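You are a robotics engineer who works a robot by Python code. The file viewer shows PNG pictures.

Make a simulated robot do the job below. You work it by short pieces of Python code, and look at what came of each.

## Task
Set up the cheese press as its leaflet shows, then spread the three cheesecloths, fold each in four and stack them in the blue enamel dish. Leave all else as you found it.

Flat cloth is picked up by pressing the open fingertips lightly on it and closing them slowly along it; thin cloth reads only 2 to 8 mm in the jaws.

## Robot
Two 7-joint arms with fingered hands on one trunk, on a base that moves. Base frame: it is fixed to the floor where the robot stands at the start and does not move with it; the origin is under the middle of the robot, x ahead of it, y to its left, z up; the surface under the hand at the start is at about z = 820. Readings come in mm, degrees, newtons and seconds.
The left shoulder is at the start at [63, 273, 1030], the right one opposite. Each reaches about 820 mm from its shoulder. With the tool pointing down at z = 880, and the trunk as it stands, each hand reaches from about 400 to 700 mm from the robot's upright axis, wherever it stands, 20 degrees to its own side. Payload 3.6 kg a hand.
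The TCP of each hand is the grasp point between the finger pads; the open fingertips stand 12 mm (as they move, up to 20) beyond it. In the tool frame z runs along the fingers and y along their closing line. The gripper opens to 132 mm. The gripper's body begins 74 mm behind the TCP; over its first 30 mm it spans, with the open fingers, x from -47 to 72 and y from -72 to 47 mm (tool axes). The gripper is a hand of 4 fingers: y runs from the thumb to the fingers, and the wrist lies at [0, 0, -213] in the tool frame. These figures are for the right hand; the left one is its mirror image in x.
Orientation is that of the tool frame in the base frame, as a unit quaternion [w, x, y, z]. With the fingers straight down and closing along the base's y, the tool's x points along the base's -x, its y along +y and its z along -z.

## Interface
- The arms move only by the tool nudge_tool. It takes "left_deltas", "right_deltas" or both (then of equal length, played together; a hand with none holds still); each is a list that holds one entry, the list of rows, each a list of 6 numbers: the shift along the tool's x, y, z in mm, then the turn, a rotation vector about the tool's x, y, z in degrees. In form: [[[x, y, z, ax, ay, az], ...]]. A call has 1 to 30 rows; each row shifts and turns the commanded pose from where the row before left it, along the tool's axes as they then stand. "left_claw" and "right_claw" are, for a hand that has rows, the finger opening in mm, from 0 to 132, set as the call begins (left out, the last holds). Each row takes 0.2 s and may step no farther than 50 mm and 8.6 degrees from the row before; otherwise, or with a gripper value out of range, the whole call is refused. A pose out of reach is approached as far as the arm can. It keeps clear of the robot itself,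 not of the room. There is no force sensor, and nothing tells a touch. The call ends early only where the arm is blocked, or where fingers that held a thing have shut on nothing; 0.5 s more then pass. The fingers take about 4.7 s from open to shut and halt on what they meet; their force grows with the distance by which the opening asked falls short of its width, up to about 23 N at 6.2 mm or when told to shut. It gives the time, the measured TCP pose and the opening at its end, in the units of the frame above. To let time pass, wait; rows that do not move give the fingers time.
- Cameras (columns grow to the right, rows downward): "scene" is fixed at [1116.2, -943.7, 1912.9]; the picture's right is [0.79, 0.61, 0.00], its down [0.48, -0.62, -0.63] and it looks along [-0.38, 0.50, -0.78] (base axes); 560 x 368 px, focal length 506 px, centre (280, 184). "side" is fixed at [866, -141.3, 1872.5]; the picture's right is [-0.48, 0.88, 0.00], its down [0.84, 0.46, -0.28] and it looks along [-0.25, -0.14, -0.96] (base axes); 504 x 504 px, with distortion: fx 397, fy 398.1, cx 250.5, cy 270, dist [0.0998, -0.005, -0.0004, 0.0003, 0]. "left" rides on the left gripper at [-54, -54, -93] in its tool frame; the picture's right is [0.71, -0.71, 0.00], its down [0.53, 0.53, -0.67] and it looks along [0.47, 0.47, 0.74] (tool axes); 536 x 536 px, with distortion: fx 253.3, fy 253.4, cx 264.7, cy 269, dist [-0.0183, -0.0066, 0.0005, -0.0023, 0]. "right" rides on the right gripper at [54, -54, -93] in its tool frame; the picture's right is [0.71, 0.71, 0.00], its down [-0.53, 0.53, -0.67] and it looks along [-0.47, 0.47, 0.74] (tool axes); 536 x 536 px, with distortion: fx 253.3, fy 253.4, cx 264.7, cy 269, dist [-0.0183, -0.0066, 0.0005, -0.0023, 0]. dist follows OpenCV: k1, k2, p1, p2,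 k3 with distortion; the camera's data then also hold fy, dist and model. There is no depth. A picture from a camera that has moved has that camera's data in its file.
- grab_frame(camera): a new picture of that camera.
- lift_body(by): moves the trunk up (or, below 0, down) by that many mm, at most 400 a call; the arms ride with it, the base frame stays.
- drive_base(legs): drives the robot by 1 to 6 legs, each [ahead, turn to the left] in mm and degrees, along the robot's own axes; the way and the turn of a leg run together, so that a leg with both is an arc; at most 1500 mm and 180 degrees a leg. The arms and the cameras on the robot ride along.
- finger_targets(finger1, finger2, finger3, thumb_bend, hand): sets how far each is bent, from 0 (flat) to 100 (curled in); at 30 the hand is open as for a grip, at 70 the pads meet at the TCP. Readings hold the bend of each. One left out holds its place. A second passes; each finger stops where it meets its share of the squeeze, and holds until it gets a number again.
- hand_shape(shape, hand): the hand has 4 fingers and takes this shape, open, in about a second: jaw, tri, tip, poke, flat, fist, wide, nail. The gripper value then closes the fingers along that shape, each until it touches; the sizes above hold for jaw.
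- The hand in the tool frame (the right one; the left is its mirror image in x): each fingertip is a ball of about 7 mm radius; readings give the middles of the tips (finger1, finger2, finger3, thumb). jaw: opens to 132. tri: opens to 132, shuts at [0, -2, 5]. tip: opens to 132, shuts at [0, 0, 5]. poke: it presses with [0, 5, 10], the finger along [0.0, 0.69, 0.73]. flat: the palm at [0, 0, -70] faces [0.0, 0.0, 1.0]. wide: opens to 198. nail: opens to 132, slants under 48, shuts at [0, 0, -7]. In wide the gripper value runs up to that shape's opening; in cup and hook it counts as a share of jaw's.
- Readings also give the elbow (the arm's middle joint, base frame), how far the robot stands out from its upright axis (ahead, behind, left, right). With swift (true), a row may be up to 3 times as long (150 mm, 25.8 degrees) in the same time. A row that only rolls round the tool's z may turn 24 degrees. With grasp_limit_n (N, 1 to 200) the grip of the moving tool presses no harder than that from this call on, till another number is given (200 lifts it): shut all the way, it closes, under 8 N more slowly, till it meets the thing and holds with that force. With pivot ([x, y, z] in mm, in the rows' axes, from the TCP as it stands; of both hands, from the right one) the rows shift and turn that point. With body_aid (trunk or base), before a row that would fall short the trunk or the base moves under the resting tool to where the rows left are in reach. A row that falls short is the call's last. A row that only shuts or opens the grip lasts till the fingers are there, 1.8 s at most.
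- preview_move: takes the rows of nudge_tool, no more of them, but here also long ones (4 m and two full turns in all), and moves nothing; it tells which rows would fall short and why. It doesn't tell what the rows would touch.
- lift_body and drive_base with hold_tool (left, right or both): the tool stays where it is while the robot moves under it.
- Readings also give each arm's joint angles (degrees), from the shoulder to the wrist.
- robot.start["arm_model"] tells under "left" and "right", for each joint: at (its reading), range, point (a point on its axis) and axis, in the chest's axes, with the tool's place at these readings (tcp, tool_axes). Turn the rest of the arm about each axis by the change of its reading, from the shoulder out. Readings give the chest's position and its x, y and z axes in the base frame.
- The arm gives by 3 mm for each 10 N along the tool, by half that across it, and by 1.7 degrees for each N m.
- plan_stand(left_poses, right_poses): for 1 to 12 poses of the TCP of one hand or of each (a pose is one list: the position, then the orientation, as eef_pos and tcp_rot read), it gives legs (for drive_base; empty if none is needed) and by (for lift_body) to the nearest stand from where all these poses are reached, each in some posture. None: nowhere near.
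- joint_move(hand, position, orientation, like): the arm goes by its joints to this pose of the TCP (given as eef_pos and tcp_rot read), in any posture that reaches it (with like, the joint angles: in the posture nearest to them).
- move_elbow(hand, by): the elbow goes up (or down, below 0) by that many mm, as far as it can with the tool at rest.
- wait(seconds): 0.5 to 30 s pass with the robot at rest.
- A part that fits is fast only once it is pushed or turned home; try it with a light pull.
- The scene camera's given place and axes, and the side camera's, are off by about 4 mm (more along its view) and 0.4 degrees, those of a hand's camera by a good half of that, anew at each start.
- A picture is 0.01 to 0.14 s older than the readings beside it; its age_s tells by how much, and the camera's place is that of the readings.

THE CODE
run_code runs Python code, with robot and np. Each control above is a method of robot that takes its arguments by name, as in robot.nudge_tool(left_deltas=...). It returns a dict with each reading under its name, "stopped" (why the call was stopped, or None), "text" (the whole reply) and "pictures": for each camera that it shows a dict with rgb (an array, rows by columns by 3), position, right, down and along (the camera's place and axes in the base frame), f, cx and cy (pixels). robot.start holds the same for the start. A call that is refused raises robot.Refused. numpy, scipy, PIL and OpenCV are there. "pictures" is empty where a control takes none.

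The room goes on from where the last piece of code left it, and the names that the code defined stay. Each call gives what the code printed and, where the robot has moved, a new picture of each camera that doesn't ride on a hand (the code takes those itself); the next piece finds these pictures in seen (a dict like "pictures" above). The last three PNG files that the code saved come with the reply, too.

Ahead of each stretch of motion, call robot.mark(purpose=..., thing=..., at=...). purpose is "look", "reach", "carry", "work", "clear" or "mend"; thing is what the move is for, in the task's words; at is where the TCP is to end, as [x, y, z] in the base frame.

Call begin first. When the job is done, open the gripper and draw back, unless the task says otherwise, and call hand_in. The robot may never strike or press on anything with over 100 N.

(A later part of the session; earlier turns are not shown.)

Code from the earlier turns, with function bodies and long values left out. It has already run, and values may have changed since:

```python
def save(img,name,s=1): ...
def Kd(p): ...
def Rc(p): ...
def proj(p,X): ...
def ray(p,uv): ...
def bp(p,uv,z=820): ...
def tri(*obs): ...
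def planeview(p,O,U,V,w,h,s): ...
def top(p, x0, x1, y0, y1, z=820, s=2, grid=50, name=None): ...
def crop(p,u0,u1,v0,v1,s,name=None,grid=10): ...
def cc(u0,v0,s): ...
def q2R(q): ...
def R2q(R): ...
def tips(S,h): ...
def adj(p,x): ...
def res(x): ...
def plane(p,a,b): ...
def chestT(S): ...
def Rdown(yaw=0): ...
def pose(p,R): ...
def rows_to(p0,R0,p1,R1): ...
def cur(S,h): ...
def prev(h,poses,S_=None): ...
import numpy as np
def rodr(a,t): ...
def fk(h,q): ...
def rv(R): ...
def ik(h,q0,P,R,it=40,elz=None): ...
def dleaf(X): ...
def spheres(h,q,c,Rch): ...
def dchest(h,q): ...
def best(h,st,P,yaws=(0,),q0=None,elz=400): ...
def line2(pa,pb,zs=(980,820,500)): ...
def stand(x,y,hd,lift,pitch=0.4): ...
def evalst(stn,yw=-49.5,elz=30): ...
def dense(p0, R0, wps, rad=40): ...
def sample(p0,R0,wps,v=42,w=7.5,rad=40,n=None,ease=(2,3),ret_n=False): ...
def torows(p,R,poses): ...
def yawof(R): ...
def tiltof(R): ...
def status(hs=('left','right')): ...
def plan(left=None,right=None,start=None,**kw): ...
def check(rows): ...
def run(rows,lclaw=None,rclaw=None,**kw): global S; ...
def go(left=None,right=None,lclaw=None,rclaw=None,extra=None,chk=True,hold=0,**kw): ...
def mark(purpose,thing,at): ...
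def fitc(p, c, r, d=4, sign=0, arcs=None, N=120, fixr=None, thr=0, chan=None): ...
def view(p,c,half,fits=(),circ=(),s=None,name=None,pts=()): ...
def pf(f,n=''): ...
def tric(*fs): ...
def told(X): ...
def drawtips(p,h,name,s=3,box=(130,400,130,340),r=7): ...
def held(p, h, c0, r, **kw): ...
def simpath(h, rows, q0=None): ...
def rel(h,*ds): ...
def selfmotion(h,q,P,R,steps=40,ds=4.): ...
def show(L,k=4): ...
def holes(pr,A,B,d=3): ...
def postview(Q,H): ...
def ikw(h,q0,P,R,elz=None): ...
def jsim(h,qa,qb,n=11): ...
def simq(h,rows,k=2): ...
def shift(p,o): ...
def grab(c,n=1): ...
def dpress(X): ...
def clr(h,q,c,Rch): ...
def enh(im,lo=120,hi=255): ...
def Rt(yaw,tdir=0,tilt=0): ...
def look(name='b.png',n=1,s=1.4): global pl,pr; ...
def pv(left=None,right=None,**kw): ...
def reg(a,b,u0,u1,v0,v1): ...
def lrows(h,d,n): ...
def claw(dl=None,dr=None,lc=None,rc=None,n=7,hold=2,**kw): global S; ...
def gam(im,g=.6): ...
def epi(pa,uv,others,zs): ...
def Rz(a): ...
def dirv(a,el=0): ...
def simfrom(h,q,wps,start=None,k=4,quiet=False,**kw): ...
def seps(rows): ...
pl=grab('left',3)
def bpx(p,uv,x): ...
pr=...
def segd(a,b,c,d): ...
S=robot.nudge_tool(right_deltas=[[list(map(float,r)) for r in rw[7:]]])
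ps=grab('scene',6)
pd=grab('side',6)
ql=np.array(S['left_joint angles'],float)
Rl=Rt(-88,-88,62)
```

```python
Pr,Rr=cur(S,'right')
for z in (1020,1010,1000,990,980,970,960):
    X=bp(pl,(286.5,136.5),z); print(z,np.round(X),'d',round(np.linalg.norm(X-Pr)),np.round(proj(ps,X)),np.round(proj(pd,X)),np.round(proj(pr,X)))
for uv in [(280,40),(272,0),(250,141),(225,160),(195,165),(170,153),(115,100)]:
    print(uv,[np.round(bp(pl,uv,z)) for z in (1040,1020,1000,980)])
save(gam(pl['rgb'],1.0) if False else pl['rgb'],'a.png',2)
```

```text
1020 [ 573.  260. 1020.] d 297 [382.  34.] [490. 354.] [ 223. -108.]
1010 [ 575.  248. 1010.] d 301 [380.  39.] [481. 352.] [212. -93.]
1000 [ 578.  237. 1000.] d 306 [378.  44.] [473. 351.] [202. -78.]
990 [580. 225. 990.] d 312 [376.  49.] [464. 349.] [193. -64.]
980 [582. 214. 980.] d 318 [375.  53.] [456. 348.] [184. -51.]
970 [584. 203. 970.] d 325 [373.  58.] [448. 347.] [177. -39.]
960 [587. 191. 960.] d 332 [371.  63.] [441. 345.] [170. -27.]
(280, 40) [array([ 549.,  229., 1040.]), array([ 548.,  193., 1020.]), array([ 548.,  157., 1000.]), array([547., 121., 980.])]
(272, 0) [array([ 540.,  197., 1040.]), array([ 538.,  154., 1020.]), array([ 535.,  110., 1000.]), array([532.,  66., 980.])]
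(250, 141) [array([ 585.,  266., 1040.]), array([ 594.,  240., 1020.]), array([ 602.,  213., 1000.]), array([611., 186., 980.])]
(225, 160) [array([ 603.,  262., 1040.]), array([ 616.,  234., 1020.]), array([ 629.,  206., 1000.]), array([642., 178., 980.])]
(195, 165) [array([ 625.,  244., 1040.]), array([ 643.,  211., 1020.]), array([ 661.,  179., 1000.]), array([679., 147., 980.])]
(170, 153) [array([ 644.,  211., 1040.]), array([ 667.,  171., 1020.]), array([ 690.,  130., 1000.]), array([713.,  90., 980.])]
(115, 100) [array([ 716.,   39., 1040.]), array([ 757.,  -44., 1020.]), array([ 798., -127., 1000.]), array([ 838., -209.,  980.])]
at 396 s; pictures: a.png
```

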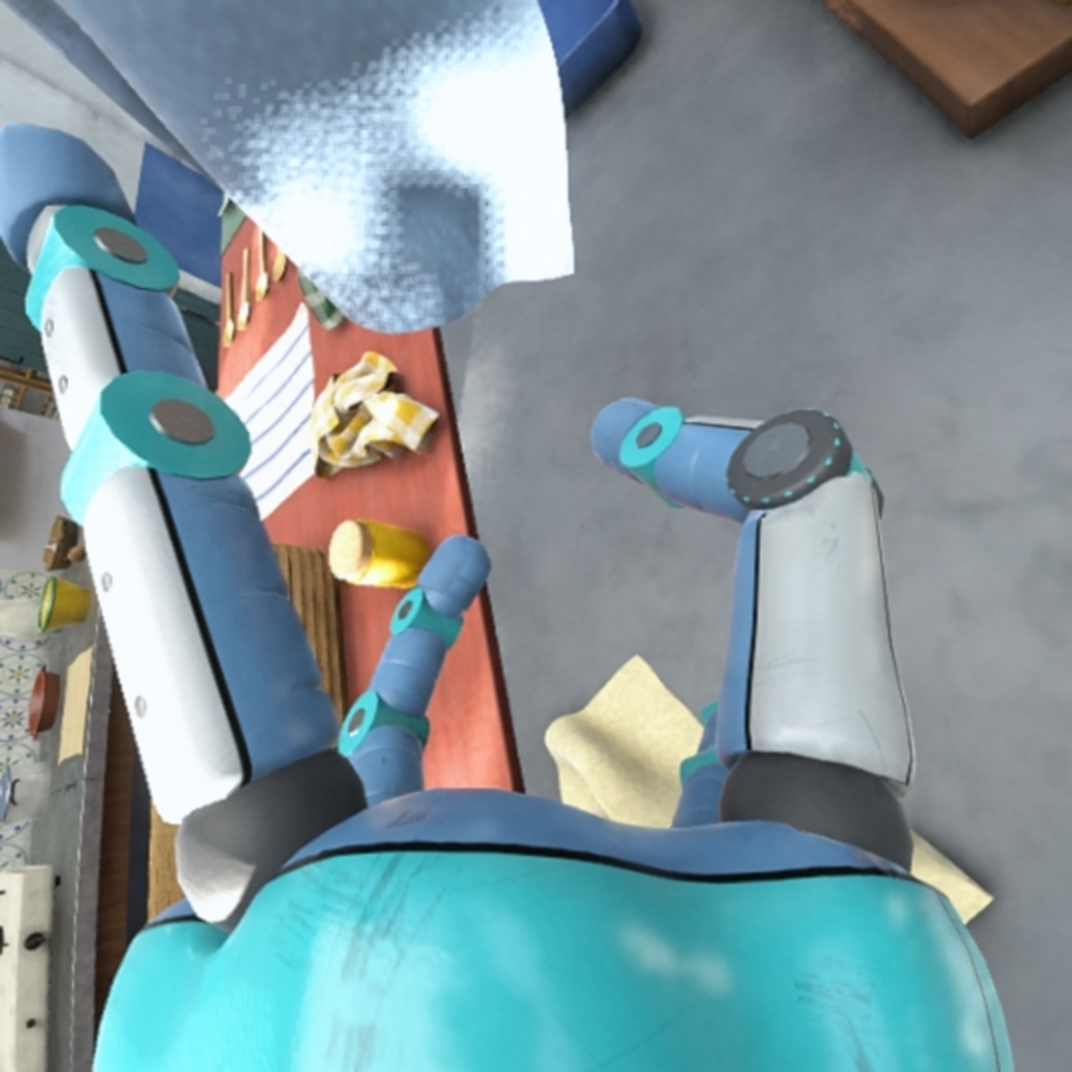

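```python
pl0=pl; Pr0,Rr0=cur(S,'right')
wp=[((545,150,1295),Rt(200,10,22))]
rows=pv(right=wp,v=30,w=7)
simq('right',rows['right'],k=3)
go(right=wp,v=30,w=7,hold=3)
ps=grab('scene',4); pd=grab('side',4); look(n=3)
save(crop(ps,325,410,0,85,11,grid=5),'a.png')
save(crop(pd,390,504,270,385,9,grid=5),'c.png')
```

```text
13 every row is in reach
[ 589  131 1287] [131  47 -99  83 114 -68  55] [ 281  -91 1447] 289 0
[ 577  136 1289] [ 134   46 -101   83  117  -70   73] [ 275  -82 1456] 289 0
[ 565  141 1291] [ 136   45 -103   83  121  -71   92] [ 270  -74 1464] 290 0
[ 552  147 1294] [ 139   45 -105   83  125  -72  110] [ 263  -68 1472] 291 0
[ 545  150 1295] [ 140   44 -107   83  128  -72  120] [ 259  -65 1476] 291 0
right [ 544.8  149.8 1295.6] yaw -158.9 tilt [21.5  3.9] open 0.0 q [ 140   44 -106   83  128  -72  120] elb [ 259  -65 1478] leafclr 293
t 399.7 base [71.0, 286.3, -7.8] chest [74.4, 282.9, 1203.5] stopped None
at 401 s; pictures: scene, side, b.png, a.png, c.png
```

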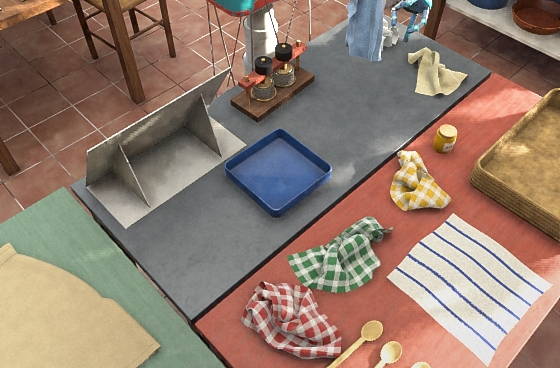

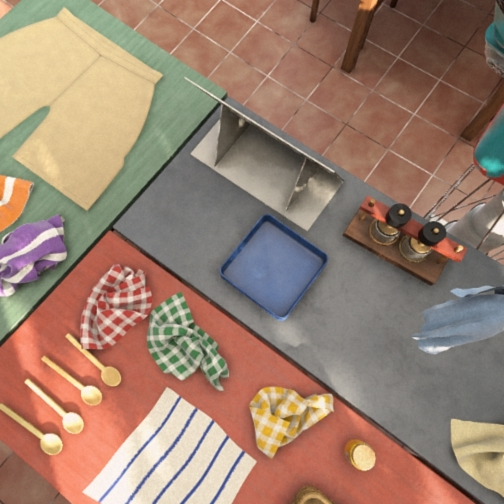

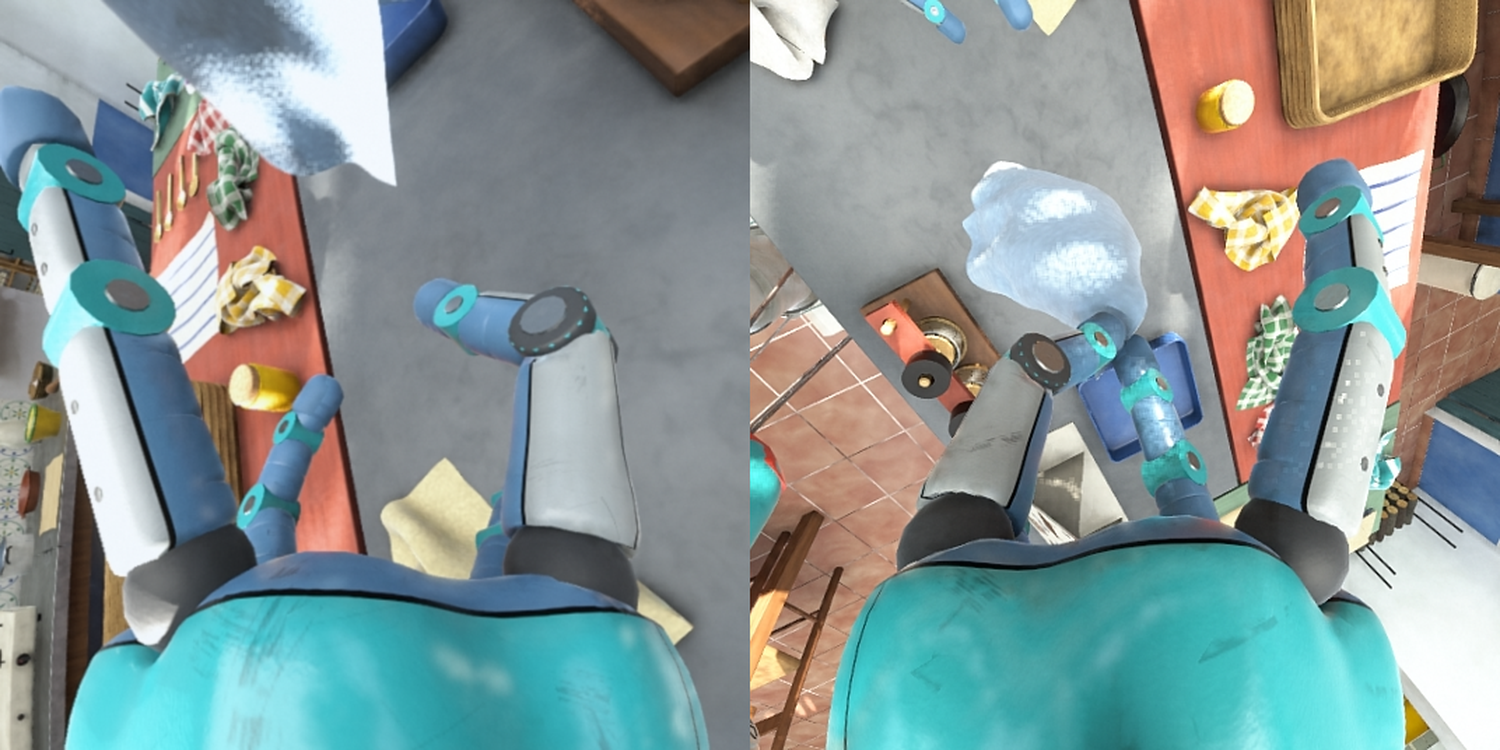

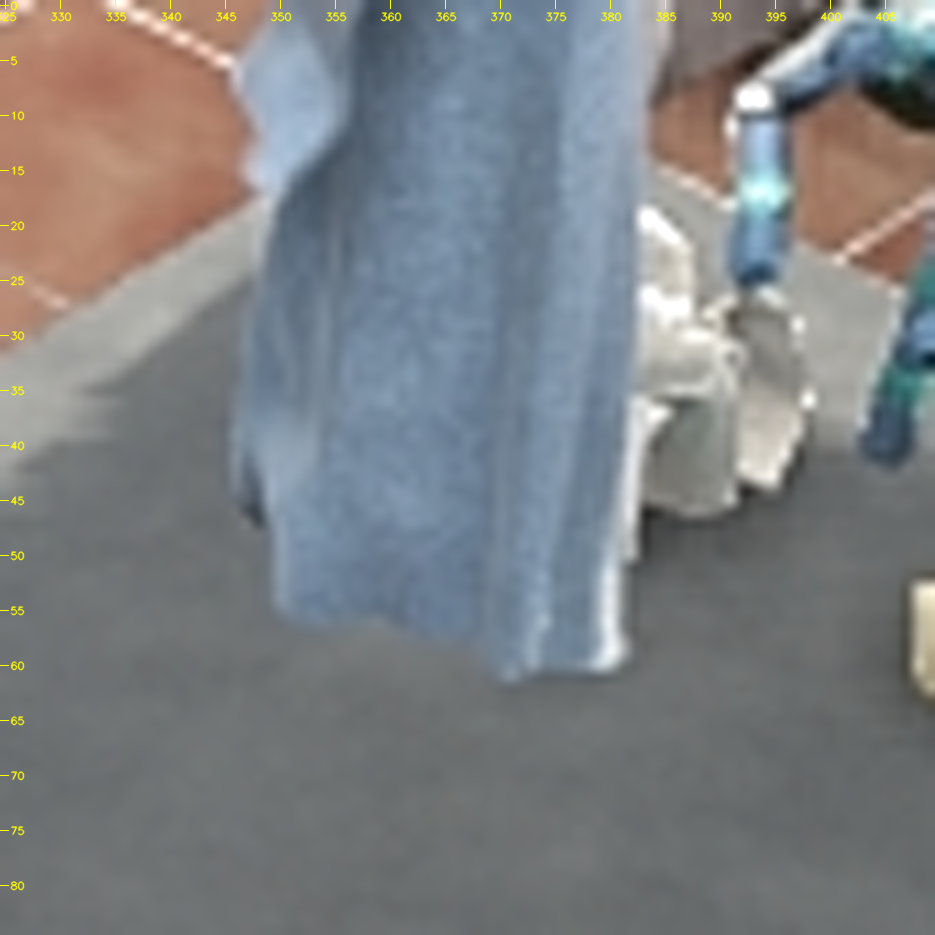

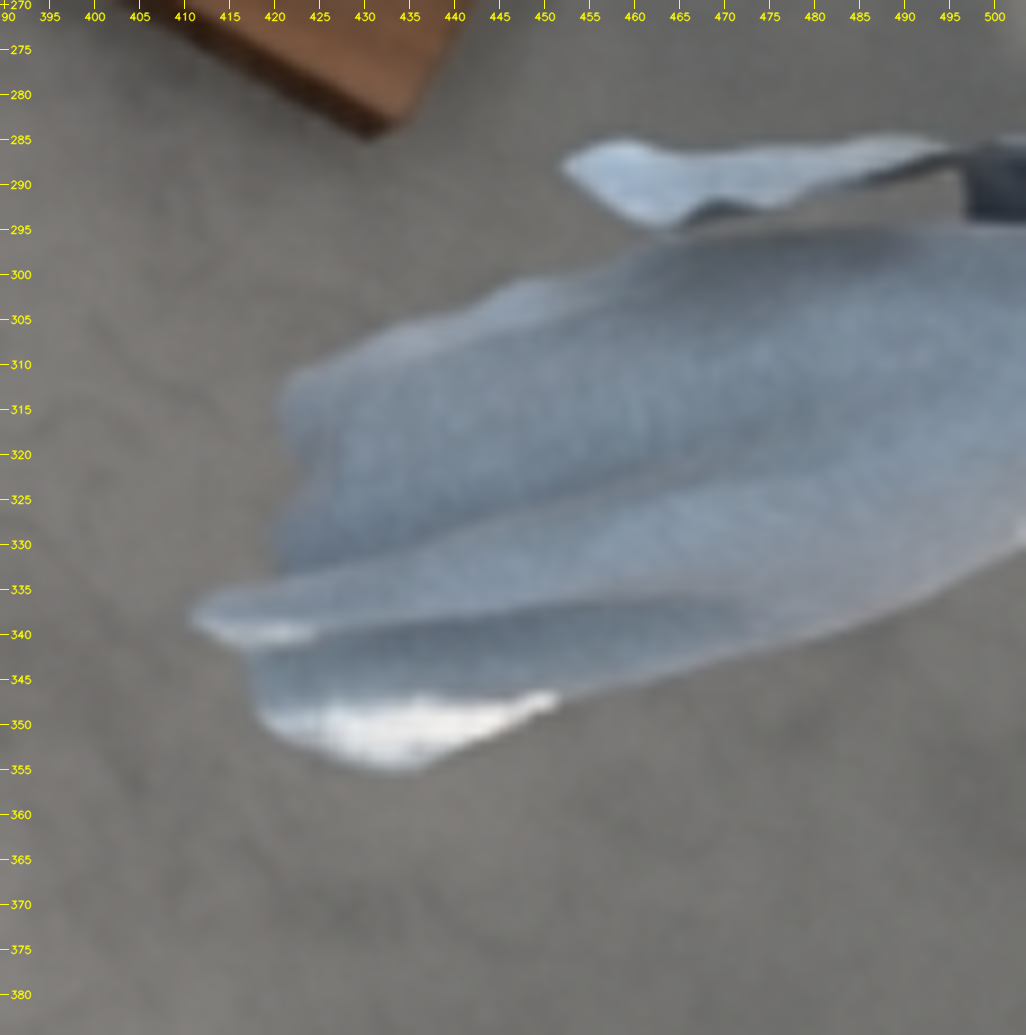

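```python
look(n=3)
Pr,Rr=cur(S,'right')
save(crop(pl,170,330,0,160,6,grid=10),'a.png')
save(crop(pr,140,240,100,200,10,grid=5),'c.png')
for z in (1010,1000,990,980,970,960,950):
    X=bp(pl,(282.5,132),z); print(z,np.round(X),'d',round(np.linalg.norm(X-Pr)),np.round(proj(ps,X)),np.round(proj(pd,X)),np.round(proj(pr,X)))
```

```text
1010 [ 576.  243. 1010.] d 302 [379.  40.] [479. 351.] [183.  91.]
1000 [ 578.  231. 1000.] d 308 [377.  45.] [470. 350.] [190. 101.]
990 [580. 219. 990.] d 315 [375.  50.] [461. 348.] [196. 110.]
980 [583. 207. 980.] d 323 [374.  55.] [453. 347.] [202. 118.]
970 [585. 195. 970.] d 331 [372.  60.] [445. 345.] [207. 126.]
960 [587. 184. 960.] d 340 [370.  65.] [437. 344.] [211. 133.]
950 [589. 172. 950.] d 349 [368.  70.] [430. 343.] [216. 140.]
at 401 s; pictures: b.png, a.png, c.png
```

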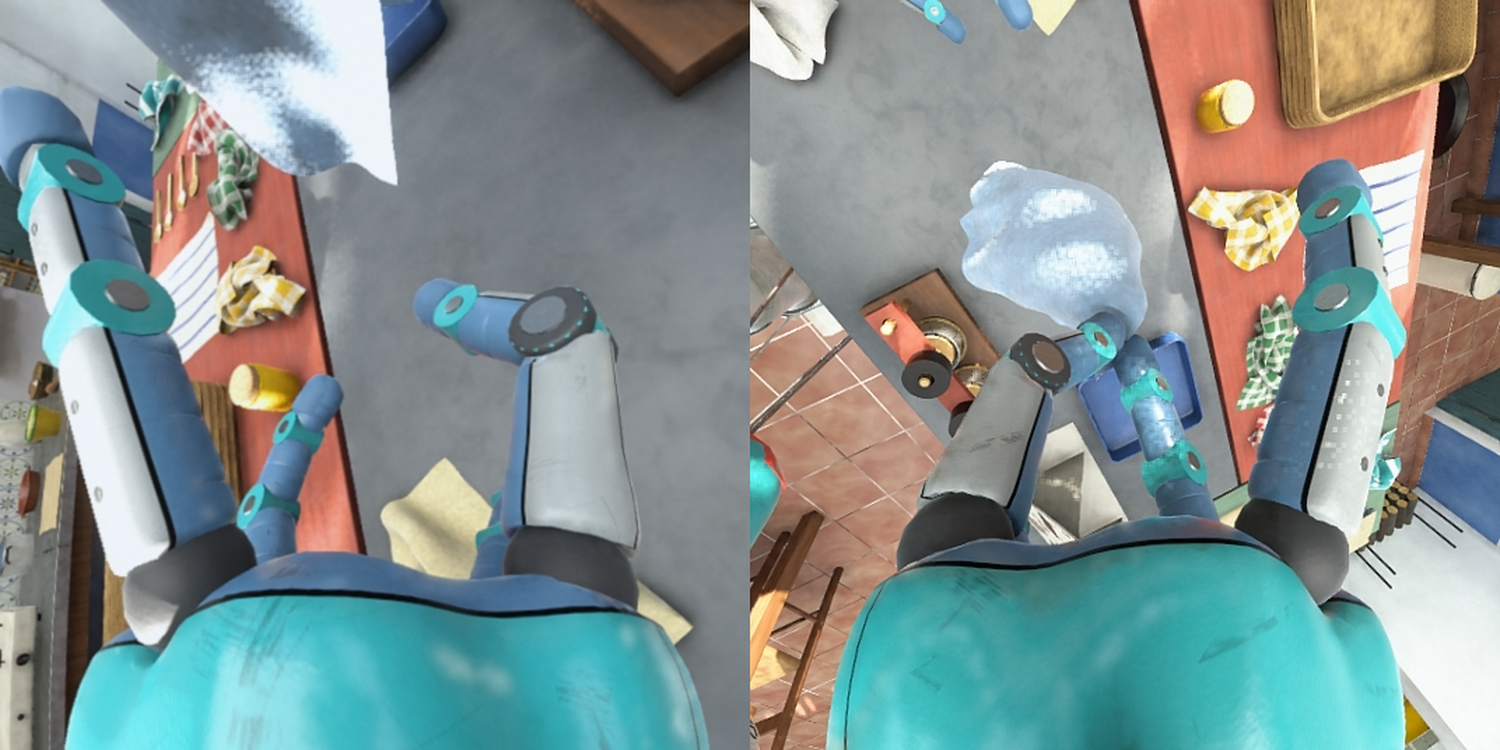

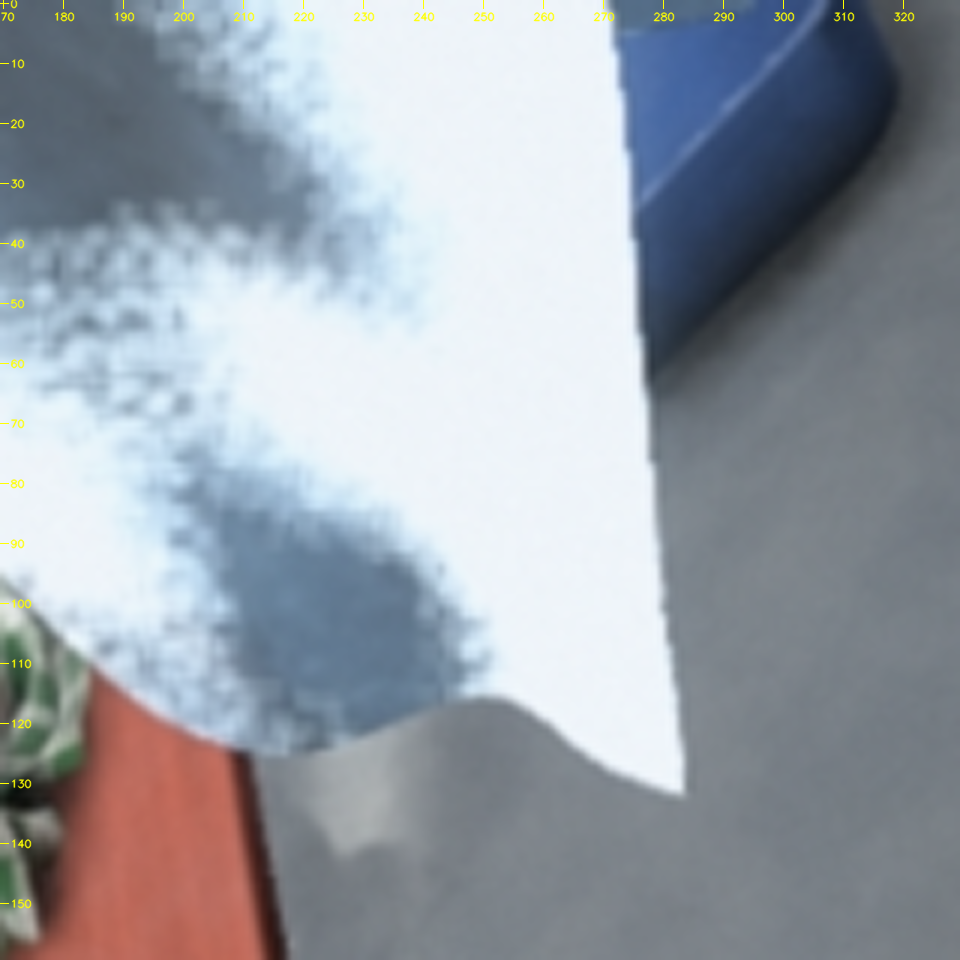

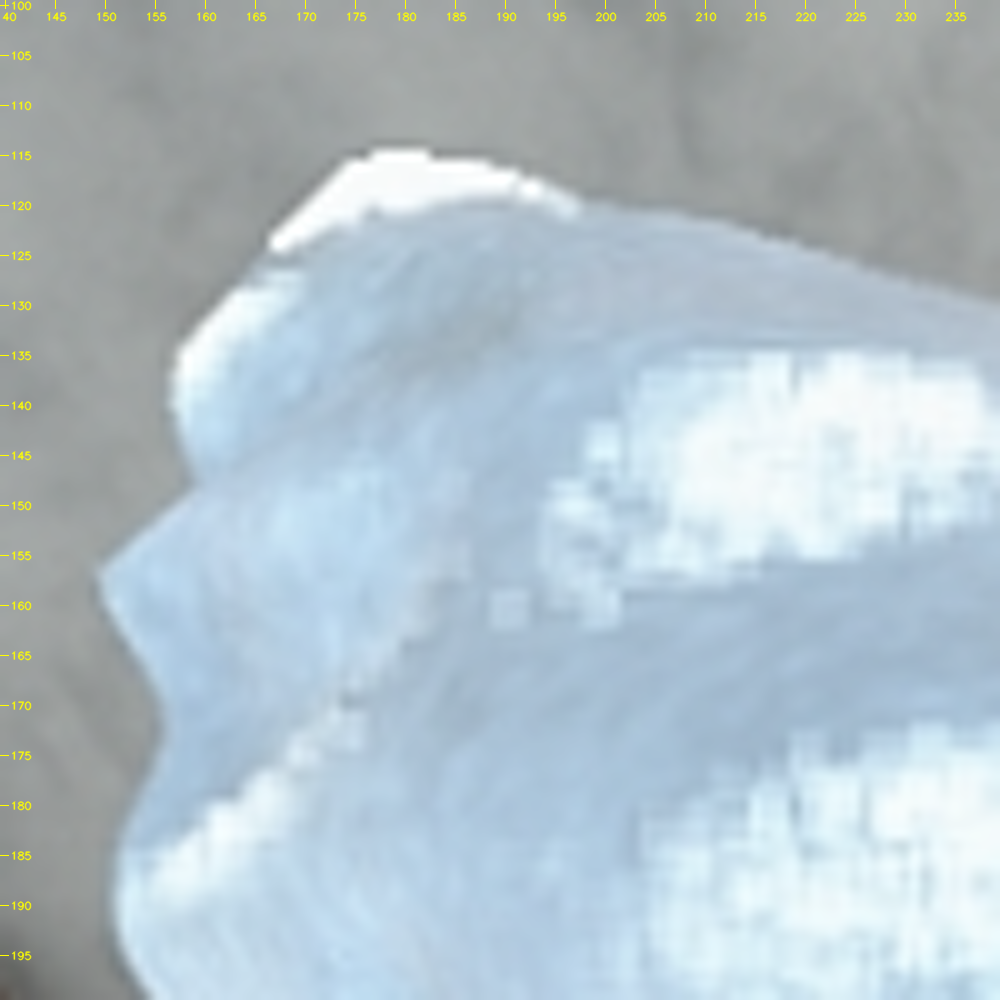

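```python
print(tri((ps,(380,60)),(pd,(425,353))))
print(S['left_bend'])
ql=np.array(S['left_joint angles'],float)
G=np.array([584,188,992.])
for td,tilt in [(-70,80),(-60,80),(-55,85),(-60,88),(-50,85)]:
    Rg=Rt(td,td,tilt)
    r=simfrom('left',ql,[(G-70*Rg[:,2],Rg),(G,Rg)],quiet=True); print(td,tilt,np.round(r[0]),r[1],r[2])
Rg=Rt(-60,-60,85)
r=simfrom('left',ql,[(G-70*Rg[:,2],Rg),(G,Rg)],k=1,v=25,w=5)
```

```text
(array([ 634.49012196,  146.93060032, 1021.0891103 ]), [array([0.3, 0.1]), array([ 0.1, -0.4])])
[7.0, 58.0, 7.0, 58.0]
-70 80 [  44.   32.  -54.   96. -118.   14.  -98.] 148 0
-60 80 [  35.   24.  -44.  101. -151.   25.  -77.] 134 0
-55 85 [  28.   17.  -39.  101. -160.   24.  -79.] 123 0
-60 88 [  30.   21.  -42.   98. -146.   15.  -88.] 128 0
-50 85 [  20.    6.  -31.  103. -162.   29.  -91.] 116 0
[ 603  317 1029] [  51   50  -46   93  -67   47 -141] [ 394  717 1105] 278 0
[ 597  310 1025] [  49   51  -47   96  -69   41 -138] [ 387  721 1098] 266 0
[ 590  300 1021] [  47   51  -48  101  -74   33 -133] [ 381  726 1091] 249 0
[ 583  291 1017] [  46   51  -51  104  -80   25 -127] [ 376  729 1086] 232 0
[ 576  282 1013] [  46   52  -55  107  -91   17 -115] [ 374  730 1085] 215 0
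[ 569  273 1009] [  42   49  -54  110 -114   14  -96] [ 364  725 1063] 198 0
[ 564  264 1006] [  34   42  -46  111 -128   18  -90] [ 341  709 1018] 182 0
[ 561  256 1003] [  28   35  -41  112 -137   20  -88] [316 688 982] 167 0
[559 243 999] [  24   29  -39  111 -143   21  -87] [300 665 959] 151 0
[565 221 995] [  26   26  -40  107 -145   22  -88] [306 643 954] 138 0
[574 205 994] [  28   23  -40  104 -145   21  -88] [315 627 955] 133 0
[581 194 993] [  30   21  -41  101 -145   21  -88] [320 616 957] 131 0
[584 188 992] [  30   21  -41  100 -145   20  -88] [323 611 958] 130 0
at 401 s; pictures: none, as the robot has not moved
```

```python
def trace(h,q,wps,**kw):
    print(simfrom(h,q,wps,k=3,**kw)[0].round())
for td,tilt in [(-78,85),(-75,80),(-82,85)]:
    Rg=Rt(td,td,tilt); print(td,tilt)
    trace('left',ql,[(G-65*Rg[:,2],Rg),(G,Rg)],v=25,w=5)
```

```text
-78 85
[ 603  315 1028] [  51   50  -46   92  -66   47 -142] [ 394  714 1102] 278 0
[ 584  278 1010] [  41   44  -44   97  -67   33 -146] [ 369  704 1049] 231 0
[576 227 996] [  36   33  -43   94  -69   24 -153] [ 354  663 1002] 179 0
[584 188 992] [  40   28  -46   88  -70   23 -153] [ 369  629 1003] 159 0
[  40.   28.  -46.   88.  -70.   23. -153.]
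-75 80
[ 602  315 1028] [  51   50  -46   92  -66   47 -141] [ 394  715 1104] 277 0
[ 582  275 1013] [  44   47  -48  100  -74   29 -136] [ 376  711 1066] 224 0
[575 224 999] [  44   40  -54   99  -84   15 -129] [ 380  679 1044] 173 0
[584 188 992] [  47   34  -56   93  -86   14 -128] [ 393  645 1040] 156 0
[  47.   34.  -56.   93.  -86.   14. -128.]
-82 85
[ 603  315 1028] [  51   49  -46   92  -65   48 -142] [ 394  713 1102] 279 0
[ 587  278 1010] [  41   42  -42   94  -64   37 -150] [ 371  698 1046] 236 0
[579 227 996] [  37   31  -41   90  -64   31 -159] [ 358  653 1001] 187 0
[584 188 992] [  41   26  -43   85  -65   29 -159] [ 370  621 1002] 166 0
[  41.   26.  -43.   85.  -65.   29. -159.]
at 401 s; pictures: none, as the robot has not moved
```

```python
pl1=pl
Rg=Rt(-78,-78,82)
go(left=[(G-62*Rg[:,2],Rg)],lclaw=46,v=28,w=5.5)
look(n=3)
save(crop(pl,140,380,60,300,4.2,grid=10),'a.png')
```

```text
left [ 571.4  247.8 1000.8] yaw -76.9 tilt [ 56.3 -81.9] open 45.6 q [  38   40  -46   99  -71   23 -146] elb [ 360  690 1024] leafclr 193
t 403.2 base [71.0, 286.3, -7.8] chest [74.5, 283.2, 1202.8] stopped None
at 403 s; pictures: scene, side, b.png, a.png
```

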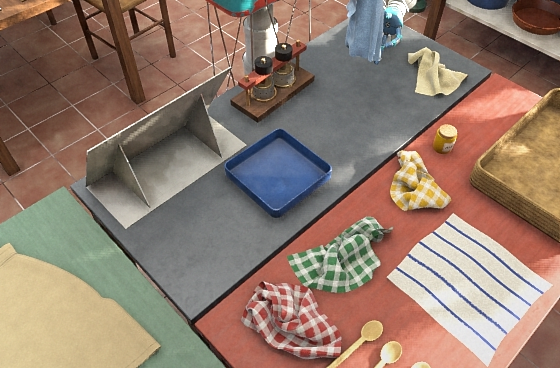

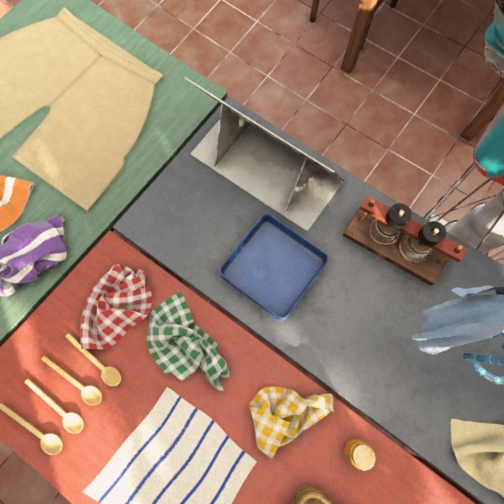

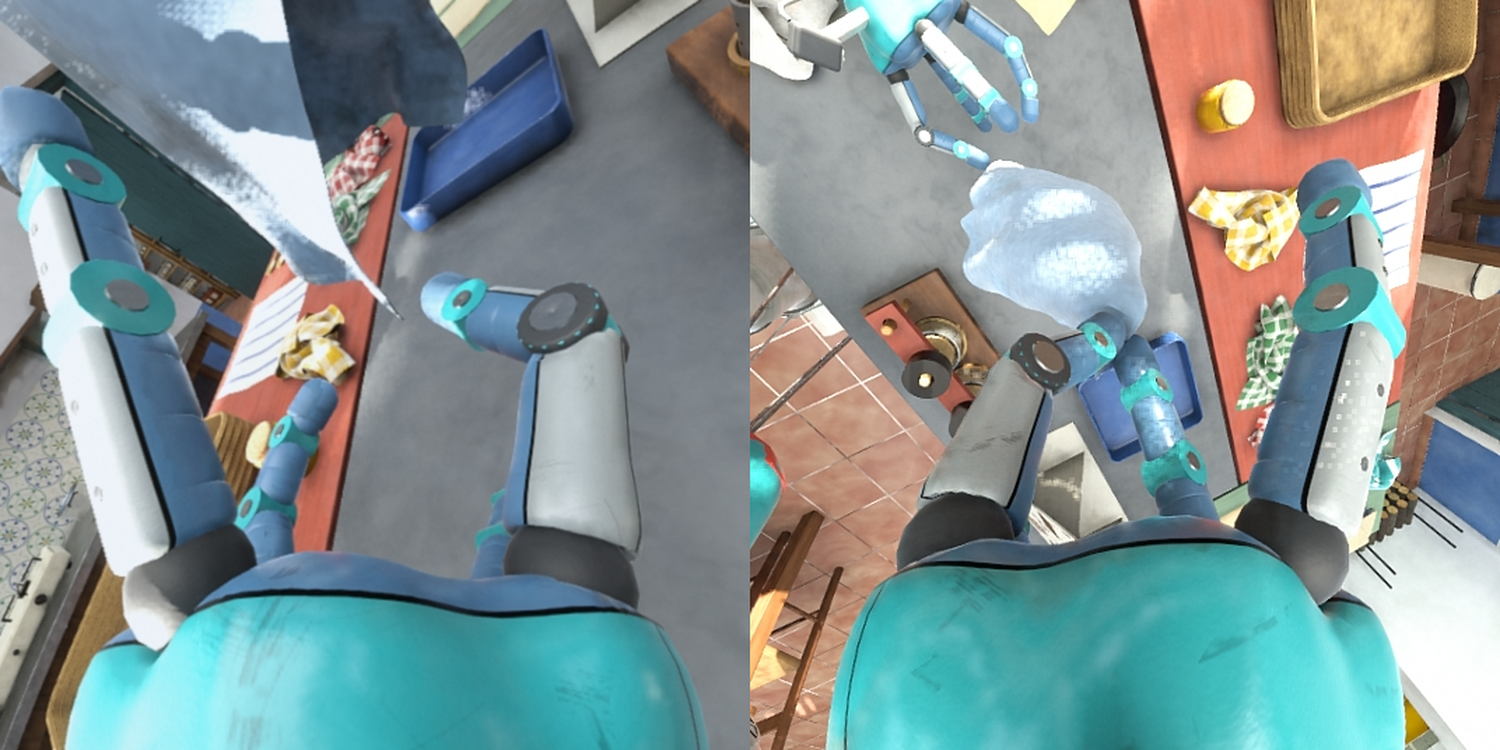

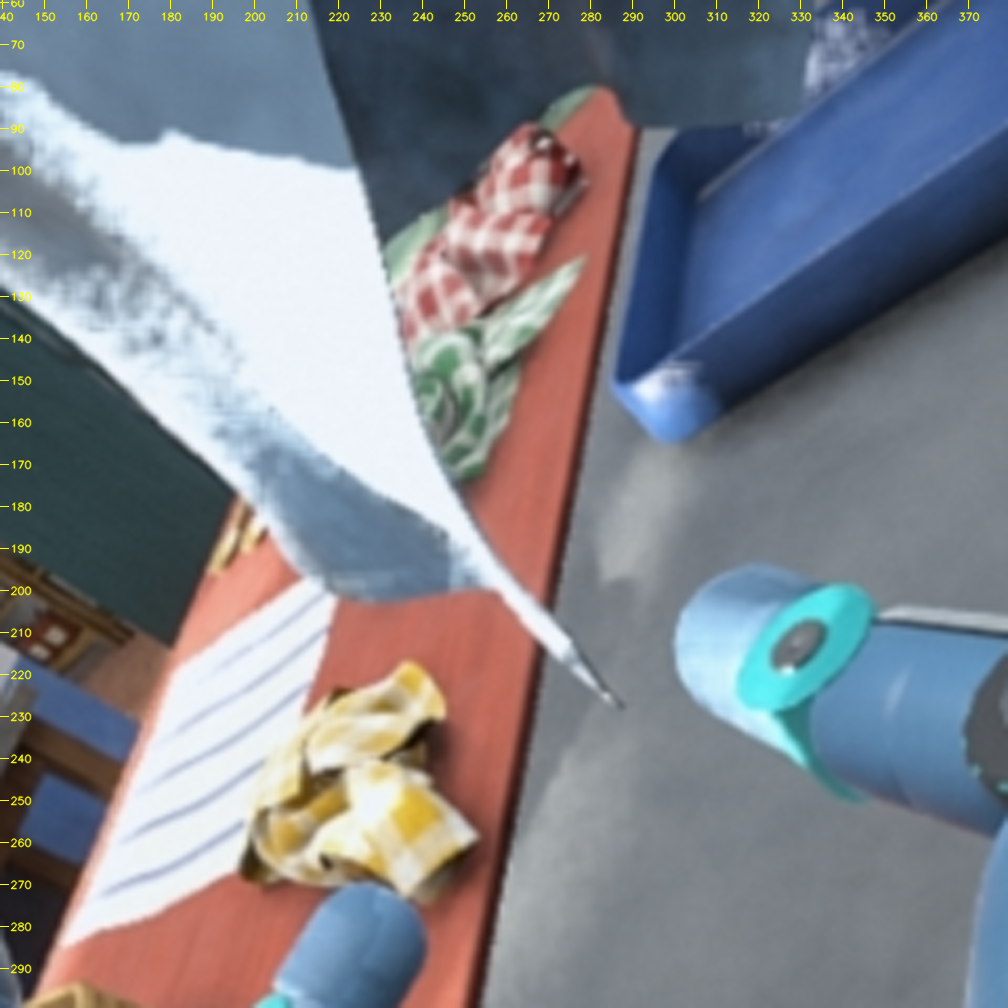

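```python
import numpy as np
Cn,res=tri((pl1,(283.3,132)),(pl,(288,228))); print(Cn,res)
def curve3d(pa,ca,pb,cb,n=200):
    cb=np.array(cb,float); t=np.linspace(0,len(cb)-1,n)
    dense_b=np.stack([np.interp(t,np.arange(len(cb)),cb[:,i]) for i in (0,1)],1)
    out=[]
    for uv in ca:
        best=None
        for w in dense_b:
            X,r=tri((pa,uv),(pb,tuple(w))); e=sum(np.linalg.norm(x) for x in r)
            if best is None or e<best[0]: best=(e,X)
        out.append(best); print(uv,np.round(best[1]),round(best[0],1))
    return out
o=curve3d(pl1,[(281.5,110),(279,80),(276,45),(271.5,5)],pl,[(288,228),(275,211),(258,192),(245,172),(235,140),(225,100),(215,60),(207,20)],n=80)
o=curve3d(pl1,[(270,127),(252,116),(235,120),(217,125)],pl,[(288,228),(272,214),(258,200),(240,201),(225,202),(212,197),(200,178)],n=60)
Pl,Rl=cur(S,'left'); print(np.round(Rl.T@(Cn-Pl)), np.round(Rl,2))
```

```text
[584.0482158  198.64368236 970.73345596] [array([0.8, 1.1]), array([-0.7, -1.5])]
(281.5, 110) [572. 212. 998.] 0.2
(279, 80) [ 561.  224. 1023.] 0.7
(276, 45) [ 551.  228. 1039.] 0.3
(271.5, 5) [ 543.  226. 1052.] 1.1
(270, 127) [590. 190. 979.] 0.7
(252, 116) [596. 179. 990.] 0.2
(235, 120) [ 606.  181. 1000.] 0.2
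(217, 125) [ 622.  171. 1003.] 0.3
[23.  2. 54.] [[-0.03  0.98  0.21]
 [ 0.13  0.21 -0.97]
 [-0.99 -0.   -0.14]]
at 403 s; pictures: none, as the robot has not moved
```

```python
pl2=pl
go(left=[((584,196,992.5),Rt(-74,-74,82))],v=20,w=5)
look(n=3)
save(crop(pl,170,380,130,340,4.8,grid=10),'a.png')
Pl,Rl=cur(S,'left')
print(np.round(proj(pl,Cn)), np.round(proj(pl,Pl+5*Rl[:,2])))
```

```text
left [583.7 195.9 992.4] yaw -74.0 tilt [ 62.2 -81.6] open 45.6 q [  46   35  -57   94  -81   11 -132] elb [ 389  654 1038] leafclr 158
t 404.6 base [71.0, 286.3, -7.8] chest [74.6, 283.1, 1202.8] stopped None
[295. 281.] [267. 250.]
at 405 s; pictures: scene, side, b.png, a.png
```

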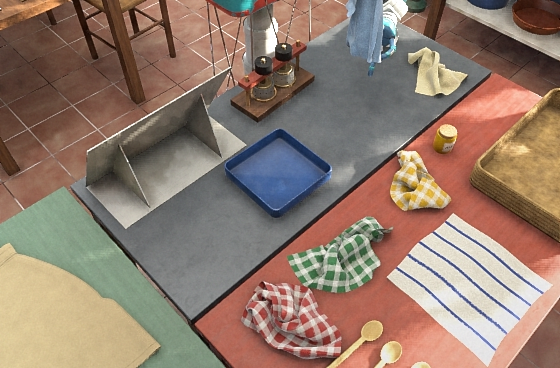

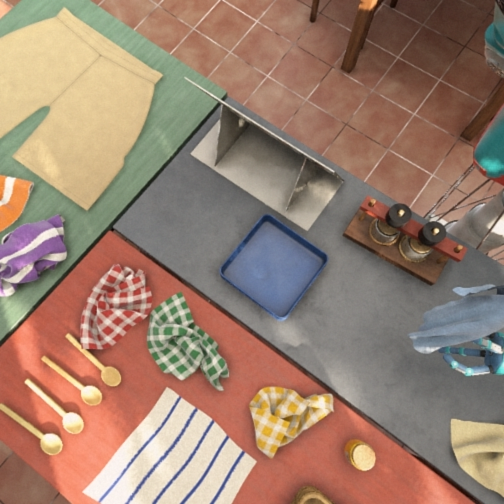

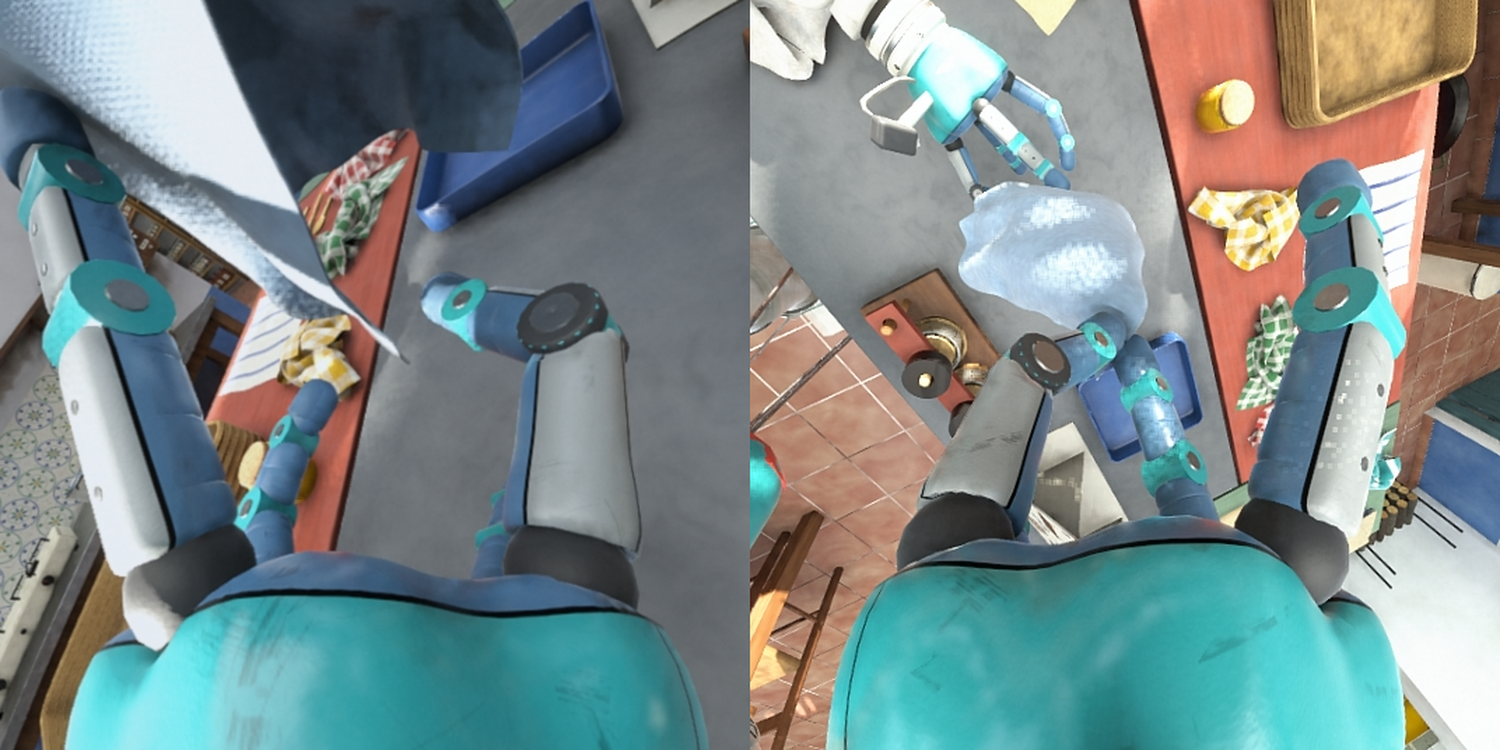

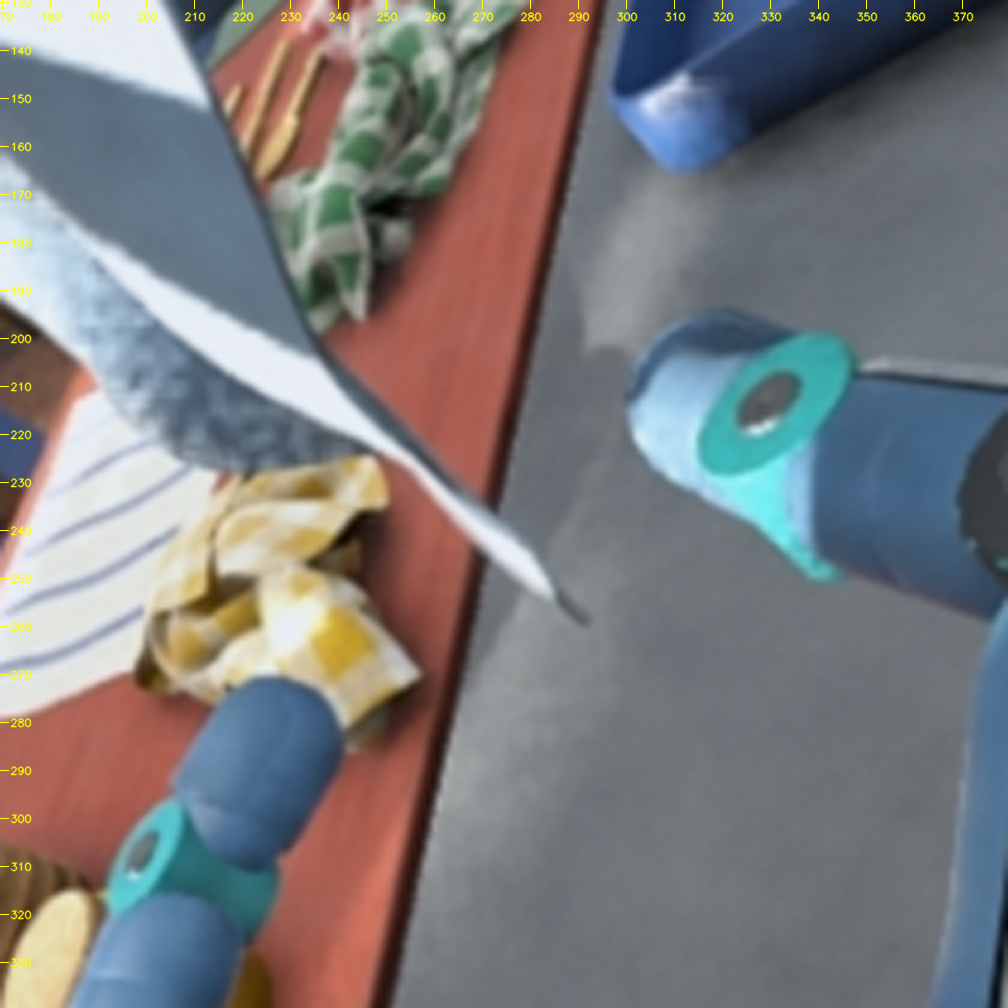

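```python
from scipy.spatial.transform import Rotation as SR
def rollz(R,a): return R@SR.from_euler('z',a,degrees=True).as_matrix()
Rg=rollz(Rt(-74,-74,83),-20)
go(left=[((584,196,992.5),Rg)],v=20,w=6,hold=2)
look(n=3)
save(crop(pl,170,380,130,340,4.8,grid=10),'a.png')
Pl,Rl=cur(S,'left')
print(np.round(proj(pl,Cn)), np.round(proj(pl,Pl+5*Rl[:,2])))
```

```text
left [584.2 195.9 992.7] yaw -2.9 tilt [ 65.8 -82.6] open 45.6 q [  47   36  -58   94  -76    9 -117] elb [ 391  655 1042] leafclr 169
t 406.6 base [71.0, 286.3, -7.8] chest [74.6, 283.1, 1202.8] stopped None
[283. 287.] [266. 251.]
at 407 s; pictures: scene, side, b.png, a.png
```

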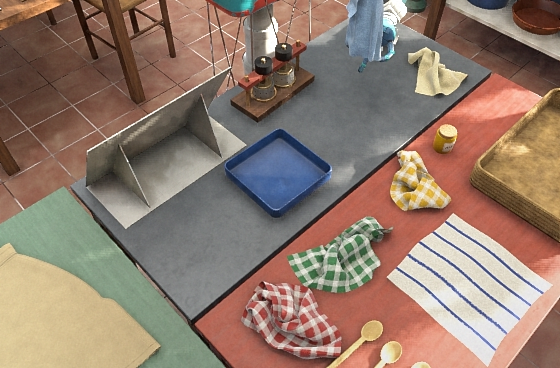

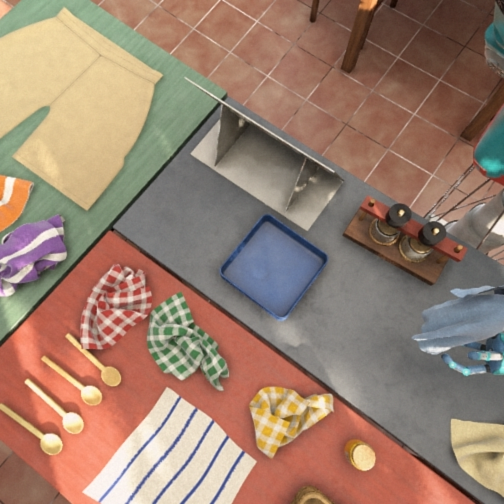

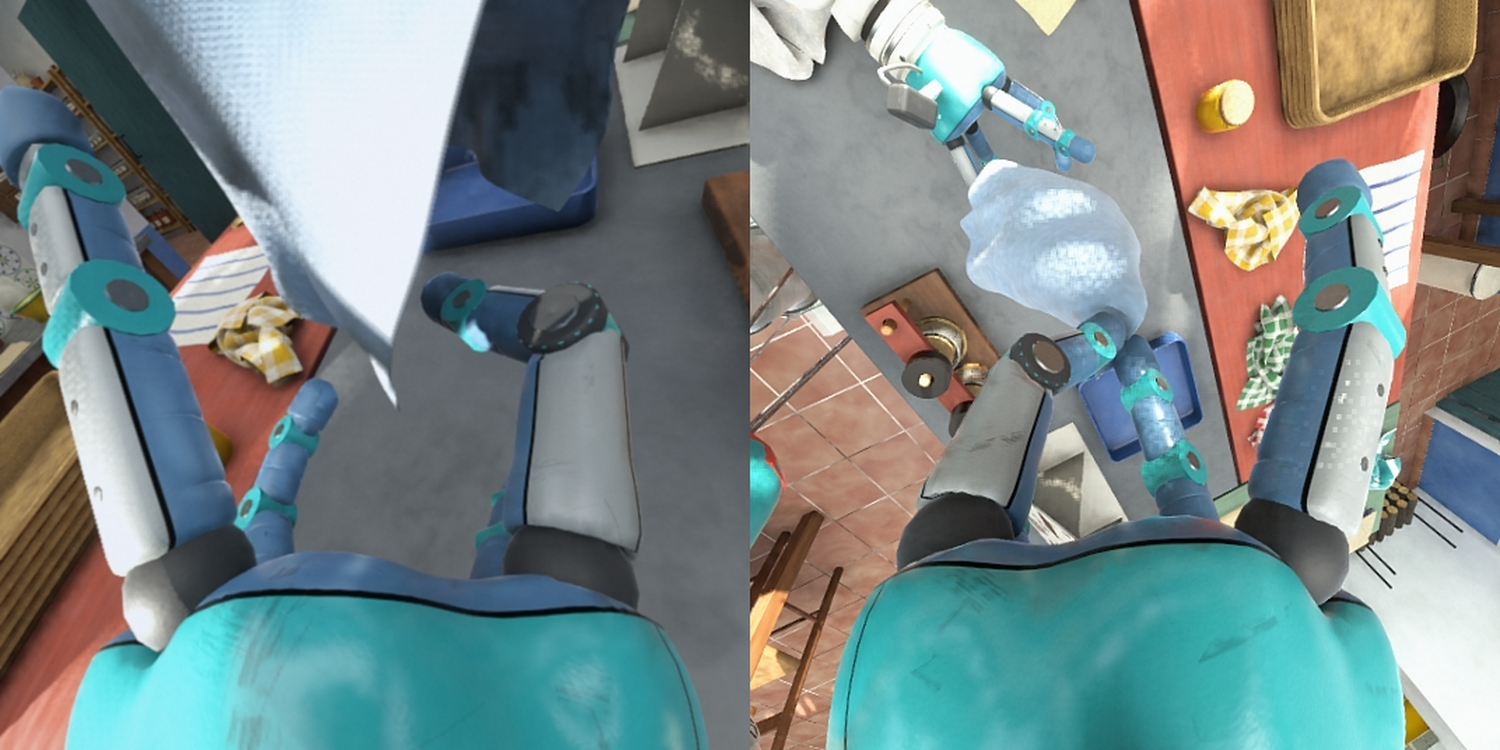

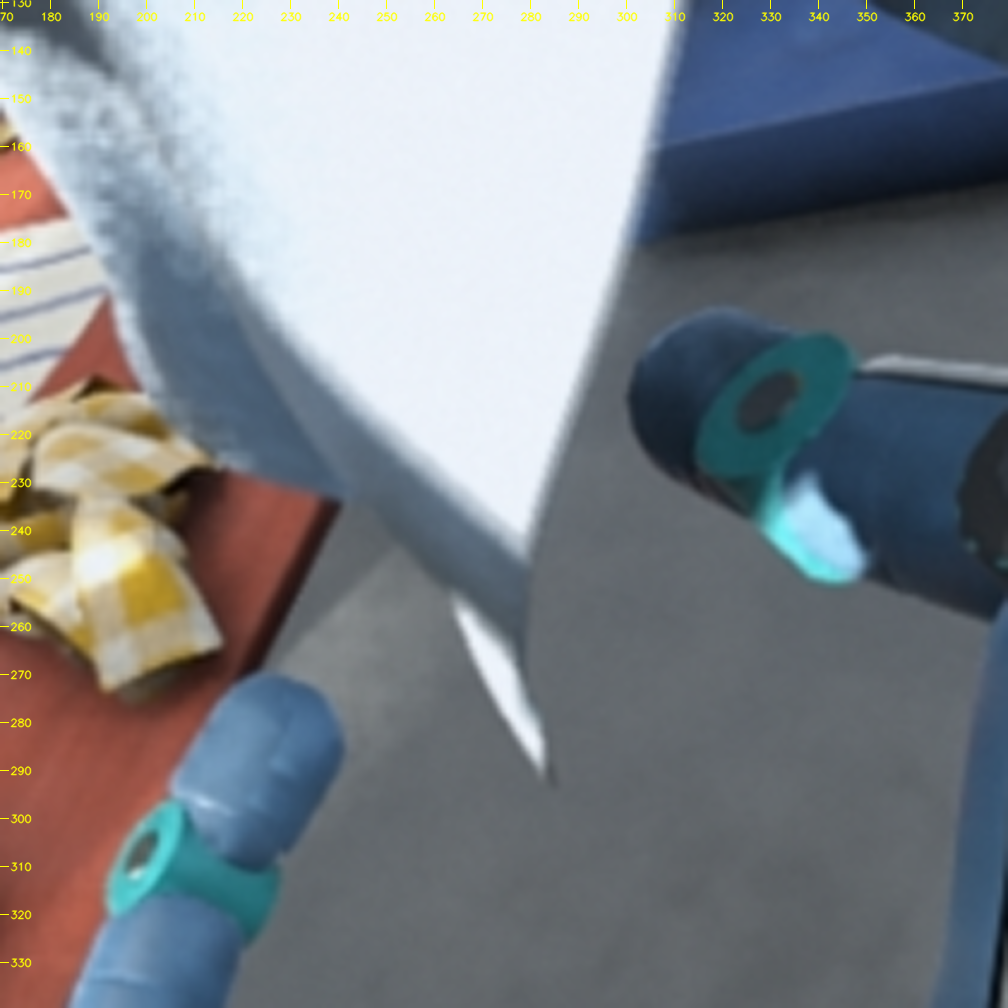

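```python
Cn2,res=tri((pl1,(283.3,132)),(pl2,(288,228)),(pl,(284.5,292.5))); print(Cn2,res, np.round(Rl.T@(Cn2-Pl),1))
mark('mend','blue cheesecloth',list(np.round(Pl)))
claw([0,0,0],None,0,None,n=1,hold=0,grasp_limit_n=18)
status(('left',))
if S['left_opening']>6: claw([0,0,0],None,0,None,n=1,hold=0); status(('left',))
look(n=3)
save(crop(pl,170,380,130,340,4.8,grid=10),'a.png')
```

```text
[582.46682766 201.91036853 972.76003805] [array([2.3, 0.8]), array([-0.8, -0.5]), array([-1.6, -1.9])] [19.3  7.  -3.7]
left [584.1 196.1 992.7] yaw -2.9 tilt [ 65.8 -82.6] open 0.0 q [  47   36  -58   94  -76    9 -117] elb [ 391  655 1042] leafclr 169
t 409.2 base [71.0, 286.3, -7.8] chest [74.6, 283.2, 1202.8] stopped None
left [584.1 196.1 992.7] yaw -2.9 tilt [ 65.8 -82.6] open 0.0 q [  47   36  -58   94  -76    9 -117] elb [ 391  655 1042] leafclr 169
t 409.2 base [71.0, 286.3, -7.8] chest [74.6, 283.2, 1202.8] stopped None
at 410 s; pictures: scene, side, b.png, a.png
```

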